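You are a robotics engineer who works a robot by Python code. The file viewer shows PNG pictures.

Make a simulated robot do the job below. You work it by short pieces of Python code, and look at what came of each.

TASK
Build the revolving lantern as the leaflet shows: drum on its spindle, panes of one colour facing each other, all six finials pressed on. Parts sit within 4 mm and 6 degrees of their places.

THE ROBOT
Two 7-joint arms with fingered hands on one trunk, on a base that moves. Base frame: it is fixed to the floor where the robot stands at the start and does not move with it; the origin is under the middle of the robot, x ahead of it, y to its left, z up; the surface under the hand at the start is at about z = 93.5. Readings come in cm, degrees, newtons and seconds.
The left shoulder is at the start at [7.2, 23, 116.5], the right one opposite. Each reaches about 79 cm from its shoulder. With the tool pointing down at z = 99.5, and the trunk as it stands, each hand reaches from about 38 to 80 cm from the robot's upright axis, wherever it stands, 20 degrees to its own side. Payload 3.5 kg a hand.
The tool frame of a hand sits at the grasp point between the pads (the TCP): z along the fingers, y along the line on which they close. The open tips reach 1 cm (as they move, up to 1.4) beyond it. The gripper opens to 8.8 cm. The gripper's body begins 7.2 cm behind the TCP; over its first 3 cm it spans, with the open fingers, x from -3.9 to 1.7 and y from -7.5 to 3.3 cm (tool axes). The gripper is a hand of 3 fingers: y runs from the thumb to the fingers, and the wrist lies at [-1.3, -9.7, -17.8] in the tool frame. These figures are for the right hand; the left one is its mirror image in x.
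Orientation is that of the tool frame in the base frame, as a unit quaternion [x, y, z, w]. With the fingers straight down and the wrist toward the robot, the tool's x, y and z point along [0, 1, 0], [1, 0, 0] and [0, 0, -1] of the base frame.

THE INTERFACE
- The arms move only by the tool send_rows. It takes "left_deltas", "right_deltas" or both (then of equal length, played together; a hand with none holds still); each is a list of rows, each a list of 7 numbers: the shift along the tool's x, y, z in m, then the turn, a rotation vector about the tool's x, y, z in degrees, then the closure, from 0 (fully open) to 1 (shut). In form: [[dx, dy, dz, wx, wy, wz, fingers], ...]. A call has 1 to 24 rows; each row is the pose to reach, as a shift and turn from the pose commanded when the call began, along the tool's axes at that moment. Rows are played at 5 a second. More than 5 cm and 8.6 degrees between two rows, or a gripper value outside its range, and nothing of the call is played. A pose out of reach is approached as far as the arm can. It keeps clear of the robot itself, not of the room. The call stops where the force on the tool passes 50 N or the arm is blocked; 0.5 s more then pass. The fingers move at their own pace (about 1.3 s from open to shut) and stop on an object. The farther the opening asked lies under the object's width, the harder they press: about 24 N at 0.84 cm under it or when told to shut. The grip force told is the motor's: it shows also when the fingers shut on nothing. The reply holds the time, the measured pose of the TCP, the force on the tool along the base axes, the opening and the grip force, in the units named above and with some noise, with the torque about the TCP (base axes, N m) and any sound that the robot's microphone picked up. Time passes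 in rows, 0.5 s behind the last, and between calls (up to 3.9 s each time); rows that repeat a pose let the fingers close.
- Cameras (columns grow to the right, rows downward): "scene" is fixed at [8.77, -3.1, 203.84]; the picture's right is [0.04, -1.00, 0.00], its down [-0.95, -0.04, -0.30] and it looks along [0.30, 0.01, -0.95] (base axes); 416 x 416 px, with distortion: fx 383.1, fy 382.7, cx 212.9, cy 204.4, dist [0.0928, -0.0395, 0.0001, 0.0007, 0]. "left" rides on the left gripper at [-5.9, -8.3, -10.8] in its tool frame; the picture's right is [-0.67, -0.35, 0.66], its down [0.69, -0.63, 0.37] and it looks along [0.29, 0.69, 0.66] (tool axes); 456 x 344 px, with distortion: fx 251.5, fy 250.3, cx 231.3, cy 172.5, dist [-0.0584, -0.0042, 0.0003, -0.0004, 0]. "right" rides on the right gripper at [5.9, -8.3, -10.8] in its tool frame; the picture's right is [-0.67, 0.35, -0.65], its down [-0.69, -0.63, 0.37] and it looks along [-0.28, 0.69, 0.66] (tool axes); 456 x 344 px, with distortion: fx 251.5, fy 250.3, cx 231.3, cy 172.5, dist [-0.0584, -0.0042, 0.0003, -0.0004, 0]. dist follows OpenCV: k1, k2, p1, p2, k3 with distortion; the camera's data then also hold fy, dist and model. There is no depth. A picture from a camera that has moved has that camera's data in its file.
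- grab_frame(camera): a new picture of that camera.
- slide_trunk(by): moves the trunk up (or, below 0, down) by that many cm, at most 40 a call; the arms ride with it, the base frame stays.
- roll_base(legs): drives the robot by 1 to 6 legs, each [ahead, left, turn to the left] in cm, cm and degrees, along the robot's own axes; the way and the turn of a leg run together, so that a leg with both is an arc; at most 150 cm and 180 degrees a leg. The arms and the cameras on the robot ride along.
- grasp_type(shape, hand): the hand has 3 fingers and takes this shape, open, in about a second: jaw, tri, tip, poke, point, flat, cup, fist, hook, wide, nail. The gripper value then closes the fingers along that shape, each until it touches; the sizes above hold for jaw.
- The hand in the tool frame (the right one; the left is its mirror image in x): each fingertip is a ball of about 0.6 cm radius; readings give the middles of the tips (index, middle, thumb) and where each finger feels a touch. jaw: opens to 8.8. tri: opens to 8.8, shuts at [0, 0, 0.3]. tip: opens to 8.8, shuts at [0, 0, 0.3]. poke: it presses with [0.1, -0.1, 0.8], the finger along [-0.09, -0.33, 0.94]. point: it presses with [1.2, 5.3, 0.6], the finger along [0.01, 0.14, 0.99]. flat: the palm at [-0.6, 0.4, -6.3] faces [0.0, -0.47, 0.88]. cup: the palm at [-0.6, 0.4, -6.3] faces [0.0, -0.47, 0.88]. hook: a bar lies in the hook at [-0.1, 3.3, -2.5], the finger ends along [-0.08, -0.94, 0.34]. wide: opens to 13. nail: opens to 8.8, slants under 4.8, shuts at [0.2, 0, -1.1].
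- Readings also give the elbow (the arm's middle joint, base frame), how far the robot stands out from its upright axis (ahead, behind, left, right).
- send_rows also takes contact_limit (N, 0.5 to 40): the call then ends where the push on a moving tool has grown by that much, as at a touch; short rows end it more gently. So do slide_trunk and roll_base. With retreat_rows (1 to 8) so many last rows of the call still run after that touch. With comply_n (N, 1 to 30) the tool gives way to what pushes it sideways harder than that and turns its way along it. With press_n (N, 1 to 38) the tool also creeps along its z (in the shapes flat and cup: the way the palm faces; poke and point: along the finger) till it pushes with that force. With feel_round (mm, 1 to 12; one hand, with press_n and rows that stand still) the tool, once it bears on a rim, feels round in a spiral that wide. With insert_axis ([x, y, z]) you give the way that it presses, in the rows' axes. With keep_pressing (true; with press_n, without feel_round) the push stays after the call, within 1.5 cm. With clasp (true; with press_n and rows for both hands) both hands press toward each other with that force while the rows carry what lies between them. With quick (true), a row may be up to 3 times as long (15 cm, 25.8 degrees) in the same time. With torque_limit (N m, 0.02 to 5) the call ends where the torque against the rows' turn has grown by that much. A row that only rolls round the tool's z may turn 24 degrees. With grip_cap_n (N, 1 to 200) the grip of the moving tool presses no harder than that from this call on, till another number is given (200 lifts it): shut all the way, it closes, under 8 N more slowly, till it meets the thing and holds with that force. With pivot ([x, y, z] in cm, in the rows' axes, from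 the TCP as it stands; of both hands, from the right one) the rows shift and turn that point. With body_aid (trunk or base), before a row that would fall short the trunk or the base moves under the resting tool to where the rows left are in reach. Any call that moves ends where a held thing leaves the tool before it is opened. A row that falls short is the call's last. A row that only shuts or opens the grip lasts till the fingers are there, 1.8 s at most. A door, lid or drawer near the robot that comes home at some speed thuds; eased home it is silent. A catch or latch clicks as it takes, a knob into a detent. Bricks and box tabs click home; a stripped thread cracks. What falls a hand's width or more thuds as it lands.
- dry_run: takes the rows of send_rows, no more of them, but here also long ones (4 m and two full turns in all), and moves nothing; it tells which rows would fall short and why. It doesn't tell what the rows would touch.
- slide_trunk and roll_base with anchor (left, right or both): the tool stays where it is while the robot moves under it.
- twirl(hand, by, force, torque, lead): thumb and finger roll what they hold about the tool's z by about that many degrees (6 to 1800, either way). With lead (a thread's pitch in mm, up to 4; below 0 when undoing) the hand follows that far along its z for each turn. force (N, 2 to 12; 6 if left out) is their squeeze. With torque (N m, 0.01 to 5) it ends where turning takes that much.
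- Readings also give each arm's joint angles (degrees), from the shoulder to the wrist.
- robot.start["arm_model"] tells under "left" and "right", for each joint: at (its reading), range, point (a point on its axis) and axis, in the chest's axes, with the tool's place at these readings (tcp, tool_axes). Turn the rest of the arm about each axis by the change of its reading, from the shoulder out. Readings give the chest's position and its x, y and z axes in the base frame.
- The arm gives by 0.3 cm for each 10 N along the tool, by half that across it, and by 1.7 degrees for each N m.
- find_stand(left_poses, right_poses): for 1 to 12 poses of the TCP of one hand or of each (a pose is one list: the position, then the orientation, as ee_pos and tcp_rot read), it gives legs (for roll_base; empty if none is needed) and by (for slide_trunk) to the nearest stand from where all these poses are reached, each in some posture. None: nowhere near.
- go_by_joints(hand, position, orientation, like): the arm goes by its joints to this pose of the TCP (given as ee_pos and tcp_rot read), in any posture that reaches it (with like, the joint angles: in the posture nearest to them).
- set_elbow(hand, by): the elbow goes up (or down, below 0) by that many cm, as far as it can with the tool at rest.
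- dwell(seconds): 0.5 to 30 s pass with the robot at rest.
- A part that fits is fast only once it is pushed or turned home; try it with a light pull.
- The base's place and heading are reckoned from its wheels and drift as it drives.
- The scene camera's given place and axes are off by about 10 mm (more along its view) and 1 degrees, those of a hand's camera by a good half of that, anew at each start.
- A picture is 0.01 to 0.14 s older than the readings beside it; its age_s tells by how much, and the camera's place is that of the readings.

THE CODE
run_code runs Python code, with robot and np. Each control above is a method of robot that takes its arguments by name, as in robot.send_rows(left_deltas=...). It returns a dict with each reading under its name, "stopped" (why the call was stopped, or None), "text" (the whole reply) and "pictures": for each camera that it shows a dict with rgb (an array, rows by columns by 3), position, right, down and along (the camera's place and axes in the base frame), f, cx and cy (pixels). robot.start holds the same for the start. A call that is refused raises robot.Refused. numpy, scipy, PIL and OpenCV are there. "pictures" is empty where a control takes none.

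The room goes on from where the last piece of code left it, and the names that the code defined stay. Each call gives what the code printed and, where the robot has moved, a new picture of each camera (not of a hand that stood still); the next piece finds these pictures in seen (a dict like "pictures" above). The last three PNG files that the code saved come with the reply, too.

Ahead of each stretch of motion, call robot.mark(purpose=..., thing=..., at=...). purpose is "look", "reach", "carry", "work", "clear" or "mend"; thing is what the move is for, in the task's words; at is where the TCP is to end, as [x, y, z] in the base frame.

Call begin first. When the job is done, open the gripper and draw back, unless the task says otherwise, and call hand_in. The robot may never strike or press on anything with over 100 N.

Request:
begin()

```text
The code runs in /workdir/runs/start0.
time: 0.0
left_ee_pos: [40.6, 0.79, 127.4]
left_tcp_rot: [0.707, 0.707, 0.0, 0.0]
left_force: [-0.2, -0.4, -0.5]
left_ft_torque: [-0.02, 0.0, -0.03]
left_opening: 8.78
left_grip_force: 0.1
left_shape: jaw
left_fingertips: [[-0.52, 4.92, 0.18], [0.9, 4.99, 0.29], [-0.05, -4.99, 0.11]]
left_joint angles: [147.8, 50.8, -83.0, 98.8, 140.9, -109.8, 115.3]
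left_elbow: [24.87, 29.89, 139.68]
right_ee_pos: [37.53, -27.65, 129.7]
right_tcp_rot: [0.707, 0.707, 0.0, -0.002]
right_force: [-0.1, -0.8, -0.3]
right_ft_torque: [0.02, 0.01, -0.02]
right_opening: 8.79
right_grip_force: 0.1
right_shape: jaw
right_fingertips: [[0.51, 4.94, 0.11], [-0.86, 5.03, 0.29], [0.01, -5.06, 0.06]]
right_joint angles: [23.8, 137.4, 25.8, 103.7, -80.3, 93.6, -172.5]
right_elbow: [5.76, -43.72, 136.18]
trunk travel left (down, up): [-21.4, 24.0]
robot x, y, heading: [0.1, 0.14, -0.1]
stands out: [46.9, 23.0, 35.3, 51.5]
chest position: [1.89, -0.08, 113.57]
chest axes: [[0.9879, 0.0001, -0.155], [0.0, 1.0, 0.0009], [0.155, -0.0009, 0.9879]]
at 0 s; pictures: scene, right, left
```

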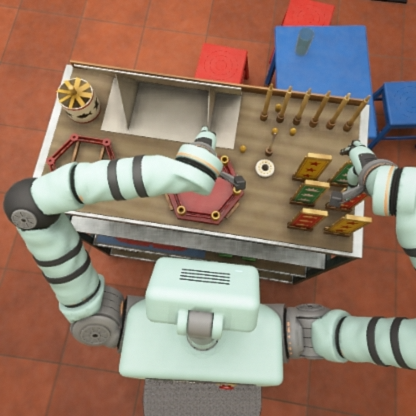

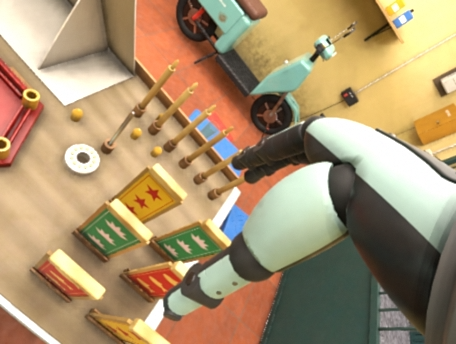

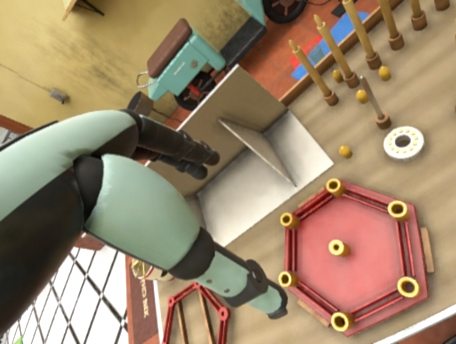

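```python
from PIL import Image
import cv2, json, os
print(robot.start.keys())
P=robot.start['pictures']
for k,v in P.items():
    print(k,{kk:(vv if kk!='rgb' else vv.shape) for kk,vv in v.items()})
def save(rgb,name,s=3,box=None):
    im=Image.fromarray(np.asarray(rgb).astype(np.uint8))
    if box: im=im.crop(box)
    im=im.resize((int(im.width*s),int(im.height*s)),Image.BICUBIC)
    im.save(name)
save(P['scene']['rgb'],'s.png',4,(20,30,416,290))
save(P['left']['rgb'],'l.png',3)
save(P['right']['rgb'],'r.png',3)
print(json.dumps(robot.start['arm_model'],default=str))
print([m for m in dir(robot) if not m.startswith('_')])
```

```text
dict_keys(['stopped', 'text', 'time', 'left_ee_pos', 'left_tcp_rot', 'left_force', 'left_ft_torque', 'left_opening', 'left_grip_force', 'left_shape', 'left_fingertips', 'left_joint angles', 'left_elbow', 'right_ee_pos', 'right_tcp_rot', 'right_force', 'right_ft_torque', 'right_opening', 'right_grip_force', 'right_shape', 'right_fingertips', 'right_joint angles', 'right_elbow', 'trunk travel left (down, up)', 'robot x, y, heading', 'stands out', 'chest position', 'chest axes', 'pictures', 'arm_model'])
scene {'position': array([  8.77,  -3.1 , 203.84]), 'right': array([ 0.0412, -0.9992,  0.    ]), 'down': array([-0.9517, -0.0392, -0.3044]), 'along': array([ 0.3041,  0.0125, -0.9526]), 'f': 383.1, 'cx': 212.9, 'cy': 204.4, 'fy': 382.7, 'dist': array([ 0.0928, -0.0395,  0.0001,  0.0007,  0.    ]), 'model': 'radial', 'age_s': 0.044, 'rgb': (416, 416, 3)}
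right {'position': array([ 29.46, -21.88, 140.46]), 'right': array([ 0.3505, -0.6719,  0.6523]), 'down': array([-0.6304, -0.6844, -0.3663]), 'along': array([ 0.6926, -0.2828, -0.6635]), 'f': 251.5, 'cx': 231.3, 'cy': 172.5, 'fy': 250.3, 'dist': array([-0.0584, -0.0042,  0.0003, -0.0004,  0.    ]), 'model': 'radial', 'age_s': 0.052, 'rgb': (344, 456, 3)}
left {'position': array([ 32.08,  -5.06, 138.17]), 'right': array([-0.3486, -0.6695, -0.6559]), 'down': array([-0.6297,  0.6856, -0.3651]), 'along': array([ 0.6941,  0.2858, -0.6607]), 'f': 251.5, 'cx': 231.3, 'cy': 172.5, 'fy': 250.3, 'dist': array([-0.0584, -0.0042,  0.0003, -0.0004,  0.    ]), 'model': 'radial', 'age_s': 0.031, 'rgb': (344, 456, 3)}
{"left": {"at": [147.76, 50.76, -83.04, 98.84, 140.92, -109.77, 115.34], "range": [[-66.0, 170.0], [-23.0, 147.0], [-147.0, 147.0], [2.0, 144.0], [-164.0, 164.0], [-164.0, 164.0], [-172.0, 172.0]], "point": [[3.74, 17.4, 0.08], [4.79, 23.06, 3.58], [8.79, 25.96, 11.15], [18.67, 29.98, 29.56], [21.11, 21.47, 33.25], [23.43, 2.34, 35.79], [27.39, 2.33, 31.97]], "axis": [[0.0005, -0.9556, -0.2947], [-0.8469, -0.1571, 0.508], [-0.4427, -0.3206, -0.8374], [0.8764, 0.0427, -0.4797], [-0.1193, 0.9843, -0.1302], [-0.9035, 0.3701, -0.2164], [-0.7195, 0.0012, 0.6945]], "slides": [false, false, false, false, false, false, false], "tcp": [35.78, 1.04, 19.74], "tool_axes": [[-0.0002, 1.0, -0.0018], [0.9877, 0.0004, 0.1566], [0.1566, -0.0018, -0.9877]]}, "right": {"at": [23.81, 137.36, 25.79, 103.67, -80.26, 93.56, -172.46], "range": [[-66.0, 170.0], [-23.0, 147.0], [-147.0, 147.0], [2.0, 144.0], [-164.0, 164.0], [-164.0, 164.0], [-172.0, 172.0]], "point": [[3.73, -17.2, 0.11], [4.54, -23.89, 0.28], [2.69, -30.12, 6.55], [0.31, -43.44, 22.97], [6.6, -39.88, 29.28], [20.21, -28.81, 37.66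], [24.16, -28.8, 33.83]], "axis": [[-0.0008, -0.9551, 0.2964], [-0.914, -0.1195, -0.3876], [-0.2045, -0.6894, 0.6949], [-0.7131, 0.5912, 0.3767], [0.6999, 0.5695, 0.431], [0.2799, 0.8588, -0.429], [0.7185, 0.0008, -0.6955]], "slides": [false, false, false, false, false, false, false], "tcp": [32.54, -27.52, 21.6], "tool_axes": [[-0.0005, 1.0, 0.0006], [0.9879, 0.0004, 0.1553], [0.1553, 0.0007, -0.9879]]}}
['Refused', 'start']
at 0 s; pictures: s.png, l.png, r.png
```

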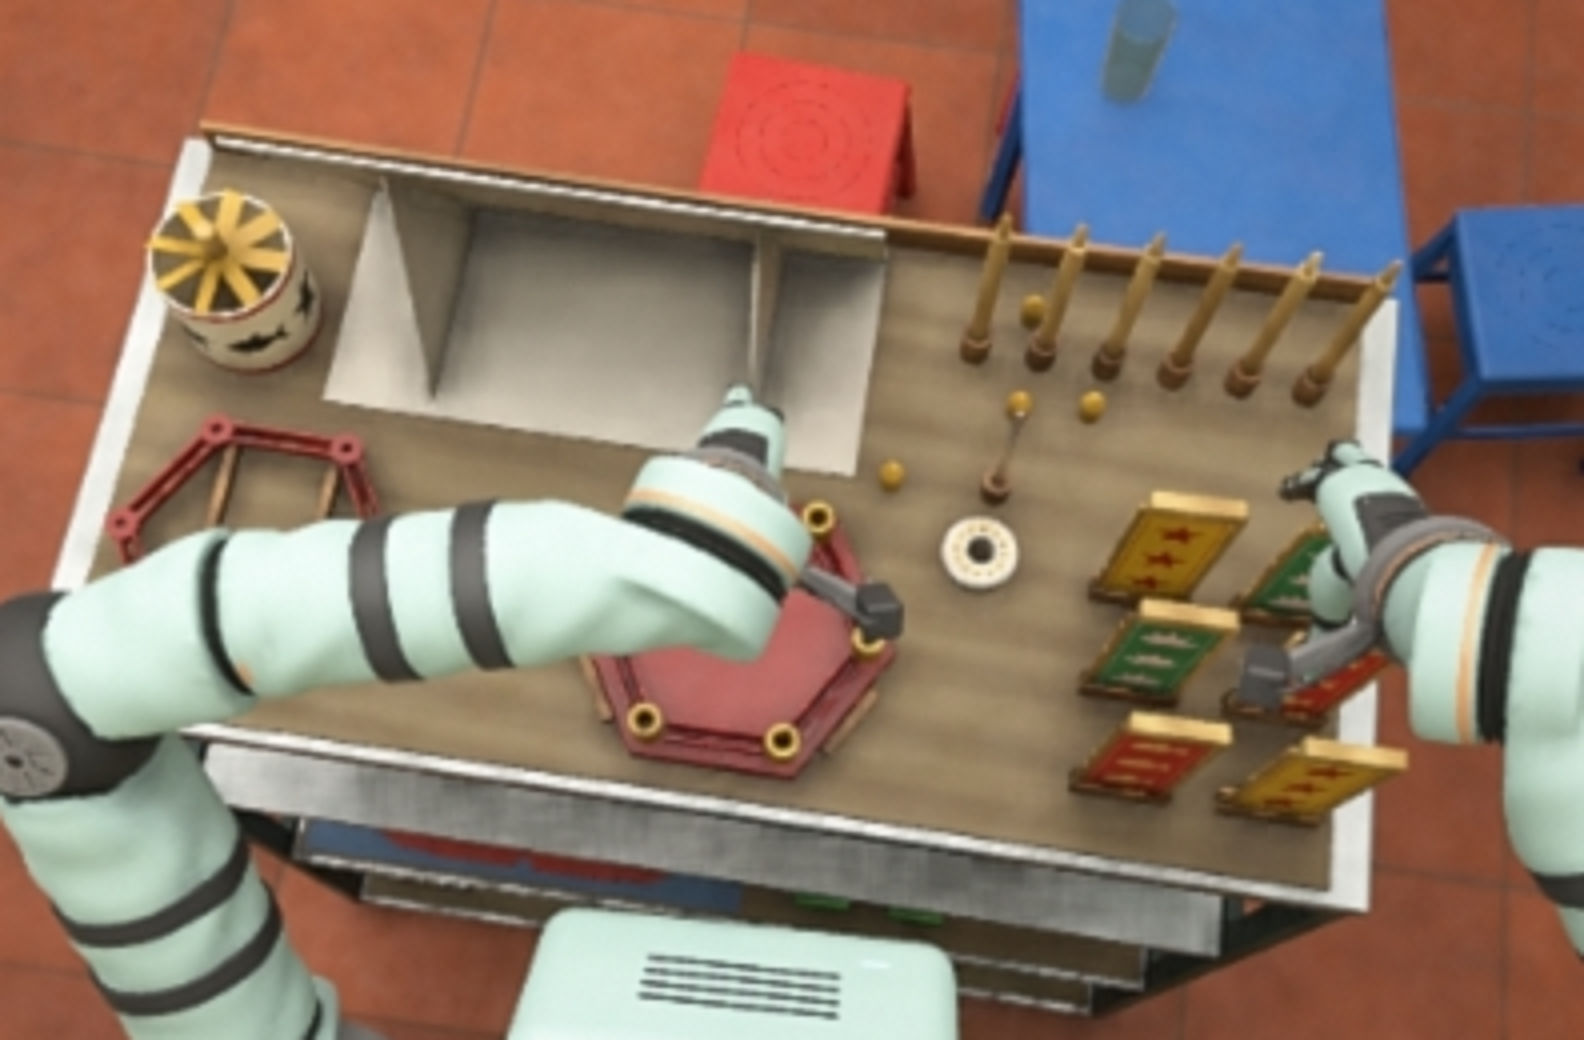

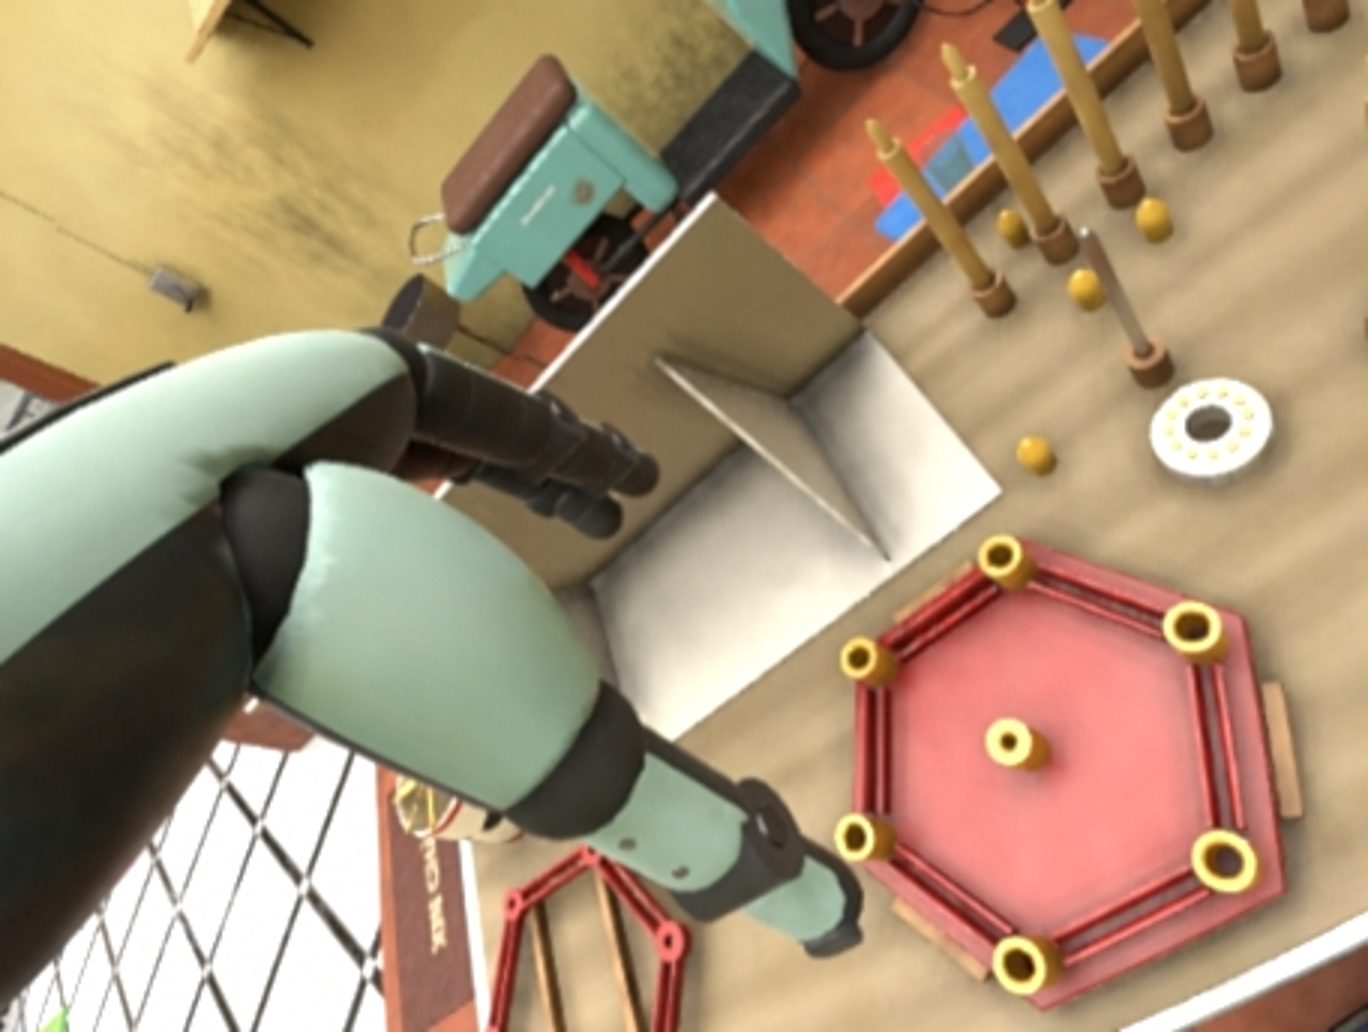

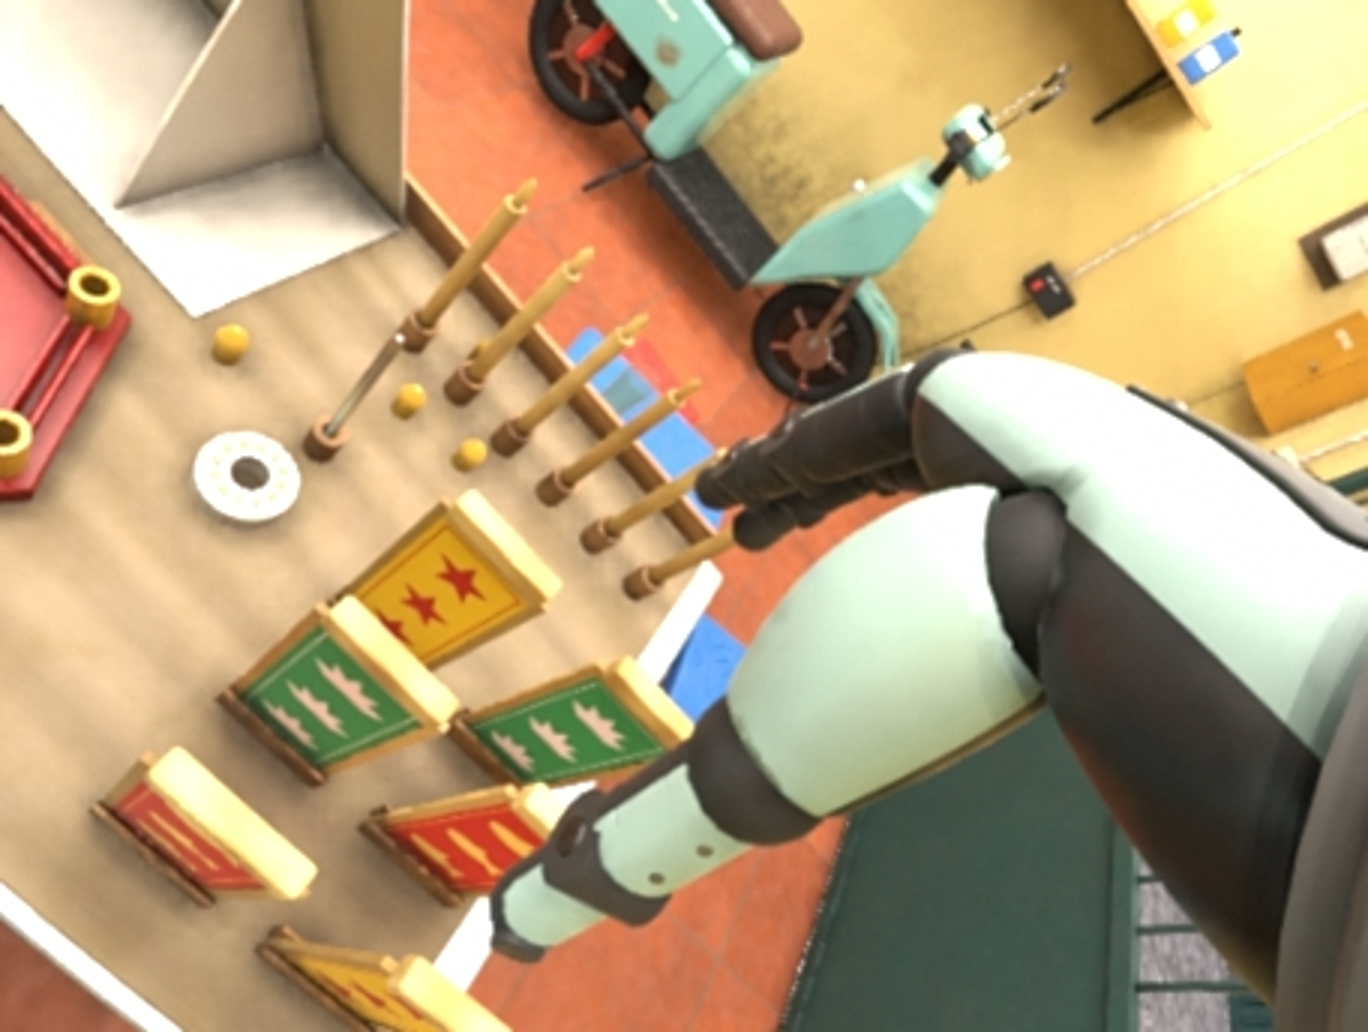

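```python
from scipy.spatial.transform import Rotation as Rot
def Kd(c): 
    return np.array([[c['f'],0,c['cx']],[0,c['fy'],c['cy']],[0,0,1.]]), np.array(c['dist'],float)
def camR(c): return np.array([c['right'],c['down'],c['along']],float)
def ray(c,uv):
    K,d=Kd(c)
    p=cv2.undistortPointsIter(np.array(uv,float).reshape(-1,1,2),K,d,None,None,(3,50,1e-9)).reshape(-1,2)
    v=np.c_[p,np.ones(len(p))]@camR(c)
    return v/np.linalg.norm(v,axis=1,keepdims=True)
def onz(c,uv,z):
    v=ray(c,uv); o=np.array(c['position'],float)
    return o+v*((z-o[2])/v[:,2:3])
def proj(c,X):
    K,d=Kd(c); X=np.array(X,float).reshape(-1,3)
    Y=(X-c['position'])@camR(c).T
    return cv2.projectPoints(Y,np.zeros(3),np.zeros(3),K,d)[0].reshape(-1,2)
def tri(obs):
    A=np.zeros((3,3));b=np.zeros(3)
    for c,uv in obs:
        v=ray(c,uv)[0];M=np.eye(3)-np.outer(v,v);A+=M;b+=M@c['position']
    X=np.linalg.solve(A,b)
    return X,[np.round(proj(c,X)[0]-uv,1) for c,uv in obs]
def avg(cam,n=6):
    ims=[];
    for i in range(n):
        r=robot.grab_frame(camera=cam); c=r['pictures'][cam]; ims.append(c['rgb'].astype(float))
    c=dict(c); c['rgb']=np.clip(np.mean(ims,0),0,255).astype(np.uint8); return c
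S0=avg('scene');L0=avg('left');R0=avg('right')
np.set_printoptions(precision=2,suppress=True,linewidth=150)
def sz(u,v): return [(u+.5)/4-.5+20,(v+.5)/4-.5+30]
def hz(u,v): return [(u+.5)/3-.5,(v+.5)/3-.5]
for n,o in {
 'stand near right':[(S0,sz(855,475)),(L0,hz(1000,490)),(R0,hz(195,316))],
 'stand top right':[(S0,sz(885,235)),(L0,hz(713,193))],
 'stand far right':[(L0,hz(866,328)),(R0,hz(402,228))],
 'led':[(S0,sz(980,550)),(L0,hz(1208,424)),(R0,hz(249,473))],
 'spindle tip':[(S0,sz(1019,415)),(L0,hz(1085,233)),(R0,hz(400,340))],
 'post1 tip':[(S0,sz(1006,215)),(L0,hz(872,121)),(R0,hz(532,180))],
 'post2 tip':[(S0,sz(1083,226)),(L0,hz(948,45)),(R0,hz(588,249))],
 'sock':[(S0,sz(818,516)),(L0,hz(1000,556)),(R0,hz(94,286))],
 'fin':[(S0,sz(891,474)),(L0,hz(1036,455)),(R0,hz(231,344))],
 }.items(): print(n,*tri(o))
print(onz(S0,[sz(325,398),sz(50,590),sz(190,140),sz(1395,300),sz(1368,910),sz(245,335),sz(240,520)],93.5))
save(S0['rgb'],'s.png',6,(40,50,260,200))
save(S0['rgb'],'s2.png',3)
```

```text
stand near right [58.98 -6.14 96.38] [array([-3.8,  7.3]), array([-0.2, -3.5]), array([10.2, -3.5])]
stand top right [ 66.8   -6.99 119.57] [array([-3.2,  0. ]), array([ 3.6, -4.5])]
stand far right [75.37 -7.52 97.08] [array([2.7, 2.2]), array([ 2.2, -2.6])]
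led [ 52.41 -15.61  98.31] [array([-3.4,  7.2]), array([-1.1, -4. ]), array([ 9.9, -4.2])]
spindle tip [ 59.31 -17.01 107.29] [array([-4.1,  5.8]), array([-2.1, -0.3]), array([11.3, -0.5])]
post1 tip [ 72.35 -15.18 111.84] [array([-5. ,  5.1]), array([-1.1,  1.6]), array([11.2,  1.3])]
post2 tip [ 71.81 -20.54 111.78] [array([-4.7,  4.8]), array([-1.6,  2.8]), array([10.8,  1.3])]
sock [ 53.34  -3.64 100.8 ] [array([-3.1,  7.9]), array([-0.8, -4.8]), array([10.7, -4.9])]
fin [58.95 -8.9  96.75] [array([-3.7,  7.4]), array([-1.2, -3.2]), array([10.4, -3. ])]
[[ 67.75  35.12  93.5 ]
 [ 50.43  53.61  93.5 ]
 [ 91.04  49.07  93.5 ]
 [ 79.91 -50.42  93.5 ]
 [ 29.94 -44.73  93.5 ]
 [ 73.04  42.15  93.5 ]
 [ 56.89  40.31  93.5 ]]
at 0 s; pictures: s.png, s2.png
```

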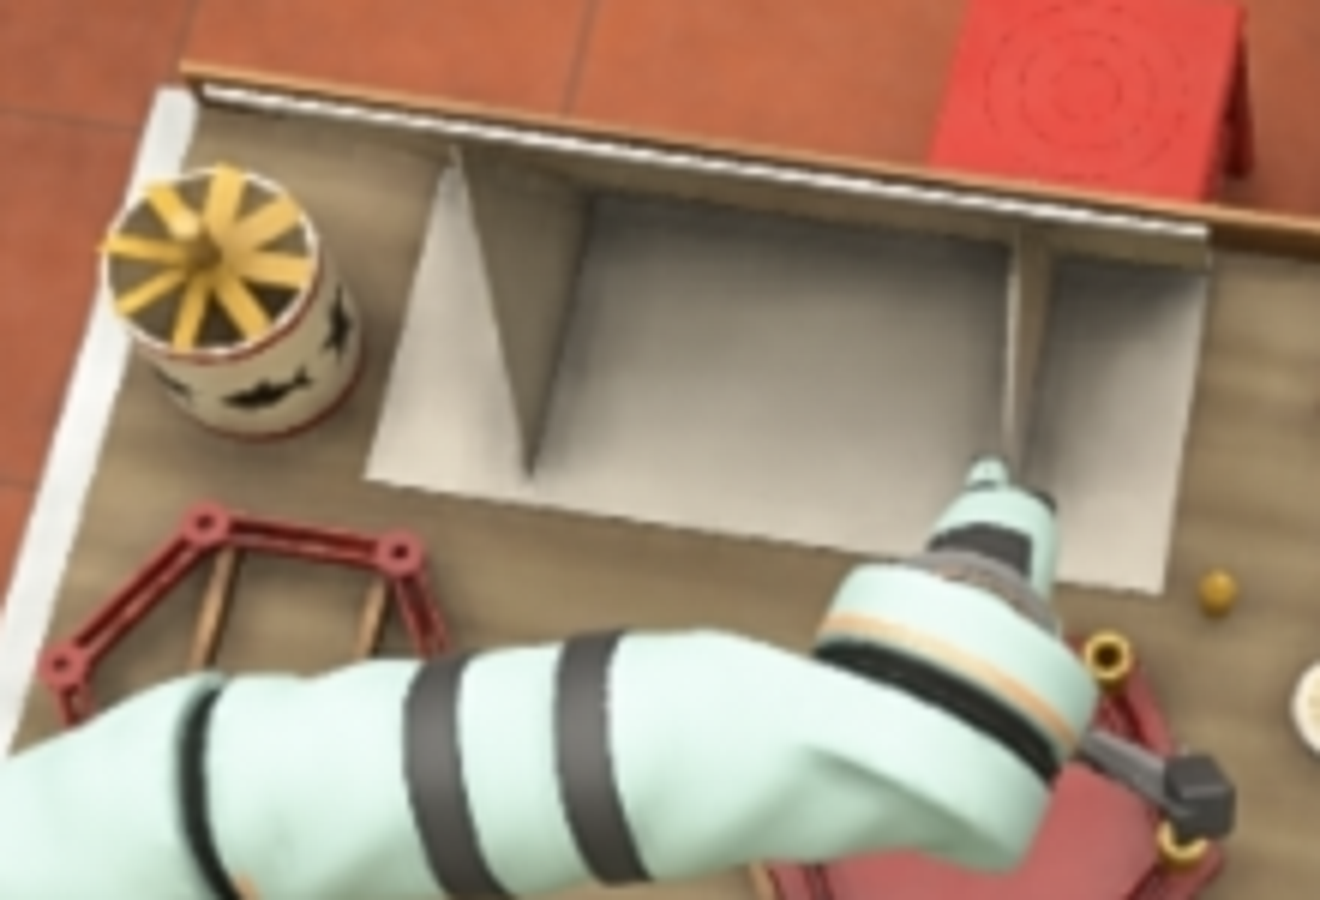

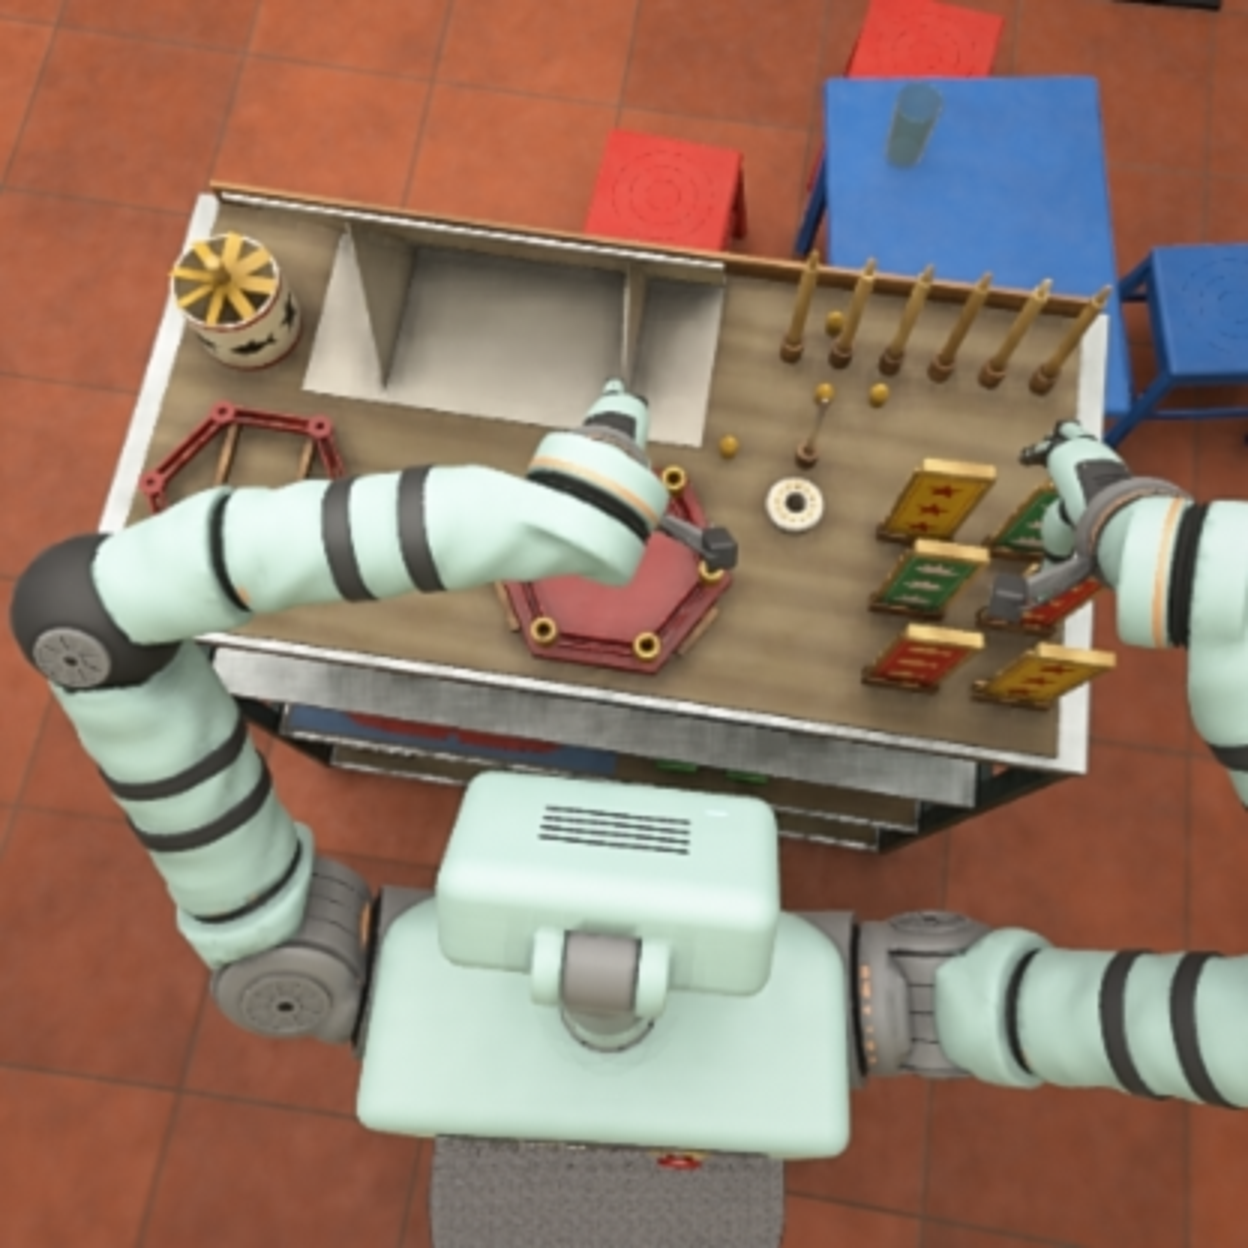

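```python
from scipy.optimize import least_squares
AM=robot.start['arm_model']
ST=dict(robot.start)
def chest(st=None):
    st=st or ST
    return np.array(st['chest position'],float), np.array(st['chest axes'],float).T
def rodr(a,t):
    K=np.array([[0,-a[2],a[1]],[a[2],0,-a[0]],[-a[1],a[0],0]])
    return np.eye(3)+np.sin(t)*K+(1-np.cos(t))*K@K
AMn={h:dict(at=np.array(AM[h]['at']),rng=np.array(AM[h]['range']),pt=np.array(AM[h]['point']),ax=np.array(AM[h]['axis'])/np.linalg.norm(AM[h]['axis'],axis=1,keepdims=True),tcp=np.array(AM[h]['tcp']),R=Rot.from_matrix(np.array(AM[h]['tool_axes']).T).as_matrix()) for h in AM}
def fk(h,q,ch=None,full=False):
    m=AMn[h]; cp,cR=ch or chest()
    R=cR.copy();t=cp.copy();pts=[];axs=[]
    for i in range(7):
        pts.append(R@m['pt'][i]+t);axs.append(R@m['ax'][i])
        Ri=rodr(m['ax'][i],np.radians(q[i]-m['at'][i]))
        t=t+R@(m['pt'][i]-Ri@m['pt'][i]);R=R@Ri
    p=R@m['tcp']+t;Rt=R@m['R']
    return (p,Rt,np.array(pts),np.array(axs)) if full else (p,Rt)
def ik(h,p,R,q0,ch=None,it=60,margin=2):
    m=AMn[h];q=np.array(q0,float);lo=m['rng'][:,0]+margin;hi=m['rng'][:,1]-margin
    for k in range(it):
        pp,RR,pts,axs=fk(h,q,ch,True)
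        e=np.r_[p-pp,20*Rot.from_matrix(R@RR.T).as_rotvec()]
        if np.linalg.norm(e)<0.02 and np.all(q>=lo) and np.all(q<=hi): break
        J=np.r_[np.cross(axs,pp-pts).T,20*axs.T]
        w=np.ones(7)
        for _ in range(3):
            Jw=J*w
            dq=np.degrees(w*(Jw.T@np.linalg.solve(Jw@Jw.T+1.0*np.eye(6),e)))
            bad=((q+dq>hi)&(dq>0)&(q>=hi-1e-6))|((q+dq<lo)&(dq<0)&(q<=lo+1e-6))
            if not bad.any(): break
            w[bad]=0
        s=np.abs(dq).max()
        if s>15:dq*=15/s
        q=np.clip(q+dq,lo,hi)
    return q,np.linalg.norm(e)
for h in ('left','right'):
    p,R,pts,axs=fk(h,ST[h+'_joint angles'],full=True);print(h,p,ST[h+'_ee_pos']);print(pts)
CAM={'left':dict(p=np.array([-5.9,-8.3,-10.8])),'right':dict(p=np.array([5.9,-8.3,-10.8]))}
for h,c in (('left',L0),('right',R0)):
    r=robot.grab_frame(camera=h);c=r['pictures'][h]
    print(r.keys())
    print(r['text'])
    st=robot.start;c=st['pictures'][h]
    Rt=Rot.from_quat(st[h+'_tcp_rot']).as_matrix()
    CAM[h]['p']=Rt.T@(c['position']-st[h+'_ee_pos']);CAM[h]['R']=camR(c)@Rt
    print(CAM[h])
```

```text
left [ 40.3    0.96 127.6 ] [40.6, 0.79, 127.4]
[[  5.6   17.32 113.08]
 [  7.18  22.98 116.39]
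 [ 12.29  25.88 123.25]
 [ 24.89  29.89 139.92]
 [ 27.87  21.38 143.19]
 [ 30.56   2.26 145.36]
 [ 33.89   2.25 140.97]]
right [ 37.37 -27.62 129.83] [37.53, -27.65, 129.7]
[[  5.59 -17.28 113.09]
 [  6.42 -23.97 113.12]
 [  5.56 -30.2  119.6 ]
 [  5.75 -43.52 136.19]
 [ 12.95 -39.96 141.44]
 [ 27.69 -28.89 147.61]
 [ 31.   -28.88 143.21]]
dict_keys(['stopped', 'text', 'taken', 'pictures'])
taken
{'p': array([ -5.85,  -8.52, -10.77]), 'R': array([[-0.67, -0.35,  0.66],
       [ 0.69, -0.63,  0.37],
       [ 0.29,  0.69,  0.66]])}
dict_keys(['stopped', 'text', 'taken', 'pictures'])
taken
{'p': array([  5.8 ,  -8.1 , -10.72]), 'R': array([[-0.67,  0.35, -0.66],
       [-0.69, -0.63,  0.37],
       [-0.28,  0.69,  0.66]])}
at 0 s; pictures: none, as the robot has not moved
```

```python
def adj(c,d):
    c=dict(c);R=camR(c)
    c['position']=np.array(c['position'],float)+R.T@d[:3]
    R2=Rot.from_rotvec(np.radians(d[3:6])).as_matrix().T@R
    c['right'],c['down'],c['along']=R2
    return c
OBS0={
 'snr':[('scene',sz(855,475)),('left',hz(1000,490)),('right',hz(195,316))],
 'str':[('scene',sz(885,235)),('left',hz(713,193))],
 'sfr':[('left',hz(866,328)),('right',hz(402,228))],
 'led':[('scene',sz(980,550)),('left',hz(1208,424)),('right',hz(249,473))],
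 'sp':[('scene',sz(1019,415)),('left',hz(1085,233)),('right',hz(400,340))],
 'p1':[('scene',sz(1006,215)),('left',hz(872,121)),('right',hz(532,180))],
 'p2':[('scene',sz(1083,226)),('left',hz(948,45)),('right',hz(588,249))],
 'p3':[('scene',sz(1162,233)),('right',hz(645,316))],
 'p4':[('scene',sz(1240,243)),('right',hz(697,381))],
 'so':[('scene',sz(818,516)),('left',hz(1000,556)),('right',hz(94,286))],
 'so2':[('scene',sz(783,740)),('left',hz(1225,861))],
 'so3':[('scene',sz(645,719)),('left',hz(1023,966))],
 'so4':[('left',hz(1192,627)),('right',hz(5,433))],
 'fin':[('scene',sz(891,474)),('left',hz(1036,455)),('right',hz(231,344))],
 'fin2':[('scene',sz(1092,405)),('left',hz(1153,220)),('right',hz(470,454))],
 'r1':[('scene',sz(217,431)),('left',hz(513,902))],
 'r2':[('scene',sz(346,448)),('left',hz(590,853))],
}
C0=dict(scene=S0,left=L0,right=R0)
names=list(OBS0)
X0=np.array([tri([(C0[k],uv) for k,uv in OBS0[n]])[0] for n in names])
def res(x):
    cs={k:adj(C0[k],x[6*i:6*i+6]) for i,k in enumerate(C0)}
    X=x[18:].reshape(-1,3);r=[]
    for n,p in zip(names,X):
        if n in('r1','r2'): continue
        for k,uv in OBS0[n]: r+=list((proj(cs[k],p)[0]-uv)/0.5)
    r+=list(x[:6]/1.0)+list(x[6:18]/0.6)
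    r+=[(X[0,2]-93.8)/0.3]
    return np.array(r)
s=least_squares(res,np.r_[np.zeros(18),X0.ravel()])
print(s.x[:18].reshape(3,6),np.abs(s.fun).max())
for n,p in zip(names,s.x[18:].reshape(-1,3)):print(n,p)
DC={k:s.x[6*i:6*i+6] for i,k in enumerate(C0)}
Sa=adj(S0,DC['scene'])
print(onz(Sa,[sz(325,398),sz(50,590),sz(190,140),sz(1395,300),sz(1368,910),sz(245,335),sz(240,520)],93.5))
print(onz(Sa,[sz(215,145),sz(885,235)],117))
```

```text
[[-0.47  0.84 -0.66 -1.22 -0.55 -0.89]
 [ 0.29  0.07  0.81 -0.59  0.22  0.36]
 [ 0.2   0.16 -0.02 -0.    0.59  0.25]] 1.3447955484818093
snr [59.11 -5.4  93.93]
str [ 62.72  -5.86 120.74]
sfr [78.78 -7.23 93.6 ]
led [ 52.46 -15.24  95.78]
sp [ 58.16 -16.43 107.17]
p1 [ 70.19 -14.55 112.23]
p2 [ 69.54 -19.71 112.29]
p3 [ 69.43 -25.   112.11]
p4 [ 68.96 -30.23 111.99]
so [53.49 -2.81 98.14]
so2 [36.05 -1.21 98.31]
so3 [36.92  8.7  98.44]
so4 [44.37 -7.01 98.11]
fin [58.73 -8.32 94.91]
fin2 [ 65.49 -23.76  94.86]
r1 [-4580.09  1385.63 -2155.09]
r2 [ 375.52 2269.16 2526.12]
[[ 63.29  36.71  93.5 ]
 [ 45.93  55.    93.5 ]
 [ 85.87  50.77  93.5 ]
 [ 76.52 -47.81  93.5 ]
 [ 27.24 -43.46  93.5 ]
 [ 68.39  43.75  93.5 ]
 [ 52.52  41.78  93.5 ]]
[[ 69.04  37.78 117.  ]
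 [ 65.17  -6.12 117.  ]]
at 0 s; pictures: none, as the robot has not moved
```

```python
def camof(h,p,R,d=None):
    c=dict(L0 if h=='left' else R0); c.pop('rgb',None)
    c['position']=p+R@CAM[h]['p'];M=CAM[h]['R']@R.T
    c['right'],c['down'],c['along']=M
    return adj(c,d) if d is not None else c
TR=np.array([62.7,-5.9,120.7]);BR=np.array([78.8,-7.2,93.6]);W=np.array([4.2,42.1,0])
nrm=np.cross(W,TR-BR);nrm/=np.linalg.norm(nrm);print(nrm)
G=np.array([BR+(TR-BR)*a+W*b for a in np.linspace(.05,.95,5) for b in np.linspace(.05,.95,7)])
def handpts(h):
    s=1 if h=='right' else -1
    P=[[.5,4.9,.2],[-.9,5,.3],[0,-5,.1],[0,5.5,-4],[0,-5.5,-4],[0,3,-8],[0,-7,-8],[-1.3,-9.7,-17.8],[5.9,-8.3,-10.8],[0,-3,-12]]
    return np.array(P)*[s,1,1]
def score(q,ch=None):
    p,R=fk('left',q,ch);c=camof('left',p,R)
    Y=(G-c['position'])@camR(c).T
    if (Y[:,2]<1).any(): return -1
    uv=Y[:,:2]/Y[:,2:]*251+[231,172]
    vis=(uv[:,0]>5)&(uv[:,0]<451)&(uv[:,1]>5)&(uv[:,1]<339)
    occ=(uv[:,0]<215)&(uv[:,1]>105)&(uv[:,1]<235+0.35*uv[:,0]) | ((uv[:,0]<290)&(uv[:,0]>=215)&(uv[:,1]>245))
    d=np.linalg.norm(G-c['position'],axis=1);cs=((c['position']-G)@nrm)/d
    resn=np.clip(cs,0,1)/d*251
    H=p+handpts('left')@R.T
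    if H[:,2].min()<125: return -1
    return np.sum(np.minimum(resn,7)*(vis&~occ))/len(G)
rng=np.random.default_rng(0)
q0=np.array(ST['left_joint angles']);lo,hi=AMn['left']['rng'].T
from scipy.optimize import differential_evolution
out=[]
for seed in range(3):
    r=differential_evolution(lambda q:-score(q)+0.002*np.abs(q-q0).sum(),list(zip(lo+5,hi-5)),seed=seed,maxiter=60,popsize=15,polish=False)
    p,R,pts,_=fk('left',r.x,full=True);c=camof('left',p,R)
    print(round(score(r.x),2),r.x,p,c['position'],c['along'],pts[3]);print(R)
```

```text
[ 0.85 -0.09  0.51]
2.21 [ 131.57   39.59  -93.01   27.32  155.43 -123.19  156.1 ] [ 64.34  16.74 129.33] [ 65.59  17.94 144.15] [ 0.01  0.06 -1.  ] [ 32.23  25.85 133.25]
[[-0.94  0.12  0.31]
 [-0.12  0.76 -0.65]
 [-0.31 -0.65 -0.7 ]]
2.23 [ 130.31   29.24  -83.99   17.87  144.22 -124.59  149.29] [ 65.08  11.91 128.37] [ 65.84  11.45 143.27] [ 0.06  0.16 -0.98] [ 33.05  20.6  132.06]
[[-0.94  0.23  0.26]
 [ 0.03  0.8  -0.6 ]
 [-0.34 -0.56 -0.75]]
2.38 [ 130.87   25.69  -77.27   15.42  143.7  -132.89  163.05] [ 63.67   9.79 128.53] [ 65.27   9.89 143.37] [-0.01  0.14 -0.99] [ 32.75  18.69 132.13]
[[-0.95  0.1   0.29]
 [-0.09  0.8  -0.59]
 [-0.29 -0.59 -0.75]]
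at 0 s; pictures: none, as the robot has not moved
```

```python
cp,cR=chest()
for off in ([0,0,12],[0,0,22],[5,0,12]):
    ch=(cp+off,cR)
    r=differential_evolution(lambda q:-score(q,ch)+0.002*np.abs(q-q0).sum(),list(zip(lo+5,hi-5)),seed=1,maxiter=70,popsize=15,polish=False)
    p,R,pts,_=fk('left',r.x,ch,full=True);c=camof('left',p,R)
    print(off,round(score(r.x,ch),2),r.x,p,c['position'],c['along'],pts[3]);print(R)
    rr=robot.find_stand(left_poses=[list(p)+list(Rot.from_matrix(R).as_quat())]);print(rr['text'])
```

```text
[0, 0, 12] 3.14 [ 118.68   30.2   -85.51   17.61  152.82 -132.39  157.92] [ 65.61  16.24 128.39] [ 70.56  16.52 142.47] [-0.24  0.13 -0.96] [ 35.95  22.67 138.53]
[[-0.99 -0.04  0.11]
 [-0.1   0.79 -0.6 ]
 [-0.07 -0.61 -0.79]]
legs: [[0.0, 7.5, 0.0], [0.0, 0.0, -60.0]]
by: 10.0
[0, 0, 22] 3.45 [ 110.88   30.29  -89.67   24.81  155.67 -124.1   149.17] [ 65.05  14.13 129.15] [ 71.62  14.21 142.55] [-0.33  0.12 -0.94] [ 37.25  23.93 144.35]
[[-1.   -0.   -0.07]
 [ 0.04  0.77 -0.64]
 [ 0.05 -0.64 -0.77]]
legs: [[0.0, 7.5, 0.0], [0.0, 0.0, -60.0]]
by: 20.0
[5, 0, 12] 3.67 [ 116.14   31.36  -72.19   15.78  157.79 -140.38  163.41] [ 69.11  14.84 128.99] [ 75.24  17.74 142.29] [-0.32 -0.06 -0.95] [ 41.14  23.58 138.03]
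[[-1.   -0.08  0.03]
 [-0.08  0.66 -0.75]
 [ 0.04 -0.75 -0.66]]
legs: [[0.0, 7.5, 0.0], [0.0, 0.0, -60.0]]
by: 20.0
at 0 s; pictures: scene
```

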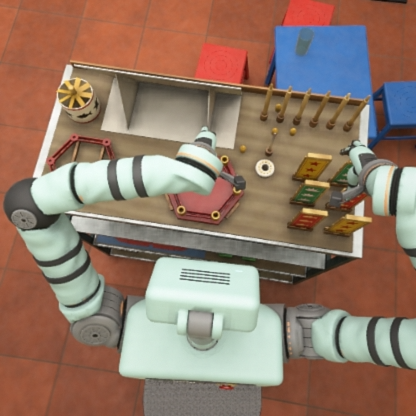

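```python
for h in ('left','right'):
    A=[];
    for i in range(6):
        c=robot.grab_frame(camera=h)['pictures'][h];A.append(np.r_[c['position'],c['right'],c['down'],c['along']])
    A=np.array(A)
    with np.printoptions(precision=4): print(A)
```

```text
[[ 32.08    -5.06   138.17    -0.3486  -0.6695  -0.6559  -0.6297   0.6856  -0.3651   0.6941   0.2858  -0.6607]
 [ 32.08    -5.06   138.17    -0.3486  -0.6695  -0.6559  -0.6297   0.6856  -0.3651   0.6941   0.2858  -0.6607]
 [ 32.08    -5.06   138.17    -0.3486  -0.6695  -0.6559  -0.6297   0.6856  -0.3651   0.6941   0.2858  -0.6607]
 [ 32.08    -5.06   138.17    -0.3486  -0.6695  -0.6559  -0.6297   0.6856  -0.3651   0.6941   0.2858  -0.6607]
 [ 32.08    -5.06   138.17    -0.3486  -0.6695  -0.6559  -0.6297   0.6856  -0.3651   0.6941   0.2858  -0.6607]
 [ 32.08    -5.06   138.17    -0.3486  -0.6695  -0.6559  -0.6297   0.6856  -0.3651   0.6941   0.2858  -0.6607]]
[[ 29.46   -21.88   140.46     0.3505  -0.6719   0.6523  -0.6304  -0.6844  -0.3663   0.6926  -0.2828  -0.6635]
 [ 29.46   -21.88   140.46     0.3505  -0.6719   0.6523  -0.6304  -0.6844  -0.3663   0.6926  -0.2828  -0.6635]
 [ 29.46   -21.88   140.46     0.3505  -0.6719   0.6523  -0.6304  -0.6844  -0.3663   0.6926  -0.2828  -0.6635]
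 [ 29.46   -21.88   140.46     0.3505  -0.6719   0.6523  -0.6304  -0.6844  -0.3663   0.6926  -0.2828  -0.6635]
 [ 29.46   -21.88   140.46     0.3505  -0.6719   0.6523  -0.6304  -0.6844  -0.3663   0.6926  -0.2828  -0.6635]
 [ 29.46   -21.88   140.46     0.3505  -0.6719   0.6523  -0.6304  -0.6844  -0.3663   0.6926  -0.2828  -0.6635]]
at 0 s; pictures: none, as the robot has not moved
```

```python
from scipy.spatial.transform import Slerp
LOG=[];FR={'left':[L0],'right':[R0],'scene':[S0]}
CAM['left']['p']=np.array([-5.9,-8.3,-10.8]);CAM['right']['p']=np.array([5.9,-8.3,-10.8])
MNT={'left':[],'right':[]}
def note_mount(r):
    for h in ('left','right'):
        c=r.get('pictures',{}).get(h)
        if c is not None and h+'_ee_pos' in r:
            Rt=Rot.from_quat(r[h+'_tcp_rot']).as_matrix()
            MNT[h].append((Rt.T@(c['position']-np.array(r[h+'_ee_pos'])),camR(c)@Rt))
note_mount(robot.start)
def upd(r,show=True):
    for k,v in r.items():
        if k not in('pictures',): ST[k]=v
    note_mount(r);LOG.append({k:v for k,v in r.items() if k!='pictures'})
    return r
def pose_c(h,c):
    R=Rot.from_matrix(camR(c).T@CAM[h]['R']).as_matrix()
    return np.array(c['position'])-R@CAM[h]['p'],R
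def pose(h):
    c=robot.grab_frame(camera=h)['pictures'][h]
    return pose_c(h,c)
def slerp(Ra,Rb,t): return Ra@Rot.from_rotvec(t*Rot.from_matrix(Ra.T@Rb).as_rotvec()).as_matrix()
def ang(Ra,Rb): return np.degrees(Rot.from_matrix(Ra.T@Rb).magnitude())
GRIP={'left':0.,'right':0.}
def plan(start,wps,v=4.0,w=7.5,smooth=3,n=None):
    # wps: (p,R,g[,v]) ; returns list of (p,R,g)
    pts=[start]+[tuple(x[:3]) for x in wps];vs=[x[3] if len(x)>3 else v for x in wps]
    cost=[max(np.linalg.norm(np.array(b[0])-a[0])/vv,ang(a[1],b[1])/w,1e-6) for a,b,vv in zip(pts[:-1],pts[1:],vs)]
    S=np.r_[0,np.cumsum(cost)];N=max(1,int(np.ceil(S[-1]-1e-6)))
    if n: N=n-(smooth-1)
    P=[];Q=[];Gs=[]
    for s in np.linspace(0,S[-1],N+1):
        i=min(np.searchsorted(S,s,'right')-1,len(cost)-1);t=(s-S[i])/cost[i];a,b=pts[i],pts[i+1]
        P.append(np.array(a[0])*(1-t)+np.array(b[0])*t);Q.append(slerp(a[1],b[1],t));Gs.append(a[2]*(1-t)+b[2]*t)
    k=smooth-1
    P=[P[0]]*k+P+[P[-1]]*k;Q=[Q[0]]*k+Q+[Q[-1]]*k;Gs=[Gs[0]]*k+Gs+[Gs[-1]]*k
    out=[]
    for i in range(1,len(P)-k):
        out.append((np.mean(P[i:i+k+1],0),Rot.from_matrix(Q[i:i+k+1]).mean().as_matrix(),float(np.clip(np.mean(Gs[i:i+k+1]),0,1))))
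    return out
def torows(p0,R0_,path):
    return [[float(x) for x in np.r_[R0_.T@(p-p0)/100,np.degrees(Rot.from_matrix(R0_.T@R).as_rotvec()),g]] for p,R,g in path]
def brief(r,hs=('left','right')):
    print('t',r.get('time'),'stopped:',r.get('stopped'))
    for h in hs:
        print(' ',h,'pos',r.get(h+'_ee_pos'),'F',r.get(h+'_force'),'T',r.get(h+'_ft_torque'),'open',r.get(h+'_opening'),'gf',r.get(h+'_grip_force'),'q',r.get(h+'_joint angles'))
    known=('time','stopped','text','pictures','trunk travel left (down, up)','robot x, y, heading','stands out','chest position','chest axes')
    std=('ee_pos','tcp_rot','force','ft_torque','opening','grip_force','shape','fingertips','joint angles','elbow')
    for l in r['text'].split('\n'):
        k=l.split(':')[0]
        if k in known or any(k==h+'_'+s for h in('left','right') for s in std): continue
        print('  |',l)
def dry(h,wps,**kw):
    p0,R0_=pose(h);path=plan((p0,R0_,GRIP[h]),wps,**kw)
    if len(path)>24: 
        print('rows',len(path));path=[path[int(i)] for i in np.linspace(0,len(path)-1,24)]
    r=robot.dry_run(**{h+'_deltas':torows(p0,R0_,path)});print(len(path),r['text']);return r
def move(h,wps,v=4.0,w=7.5,smooth=3,hold=0,show=True,**kw):
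    p0,R0_=pose(h);path=plan((p0,R0_,GRIP[h]),wps,v,w,smooth);path+= [path[-1]]*hold
    nc=int(np.ceil(len(path)/24));sz_=int(np.ceil(len(path)/nc))
    while path:
        seg,path=path[:sz_],path[sz_:]
        r=upd(robot.send_rows(**{h+'_deltas':torows(p0,R0_,seg)},**kw));GRIP[h]=seg[-1][2]
        p0,R0_=seg[-1][:2]
        if r['stopped']: break
    if show: brief(r,(h,))
    return r
qv=np.array([130.87,25.69,-77.27,17,143.7,-132.89,163.05])
wps=[fk('left',q0+(qv-q0)*t)+(0.,) for t in (.25,.5,.75,1)]
for x in wps: print(x[0],(x[0]+handpts('left')@x[1].T)[:,2].min())
dry('left',wps)
```

```text
[ 47.1    0.04 131.14] 130.2275279736254
[ 53.74   1.32 132.64] 130.83256840044115
[ 59.47   4.51 131.74] 129.0226223757094
[ 63.46   9.13 128.4 ] 125.01249375490433
15 every row is in reach
left fingertips at the last pose, as now bent (base frame): [[64.6, 13.1, 125.8], [63.3, 13.0, 125.2], [62.9, 5.1, 131.4]]
at 0 s; pictures: scene
```

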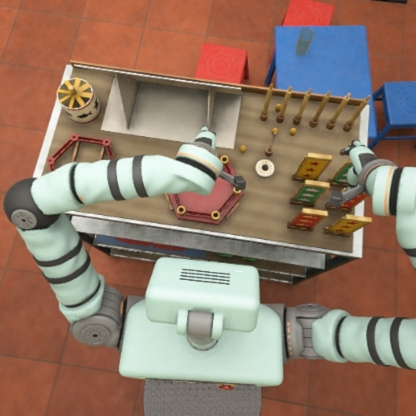

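```python
robot.mark(purpose='look',thing='leaflet',at=[63.5,9.1,128.4])
r=move('left',wps)
L1=avg('left',8);S1=avg('scene');FR['left'].append(L1)
save(L1['rgb'],'l.png',3);save(S1['rgb'],'s.png',4,(20,30,416,290))
print(pose('left'))
```

```text
t 3.5 stopped: None
  left pos [63.61, 9.18, 128.31] F [-0.3, -0.7, -0.6] T [0.02, -0.03, -0.02] open 8.78 gf 0.1 q [133.5, 27.3, -94.3, 19.9, 156.9, -127.6, 160.4]
  | left joints allow a turn about the tool's z of: [180.0, 0.0]
(array([ 63.57,   9.09, 128.36]), array([[-0.95,  0.12,  0.28],
       [-0.07,  0.81, -0.58],
       [-0.29, -0.58, -0.76]]))
at 4 s; pictures: scene, left, l.png, s.png
```

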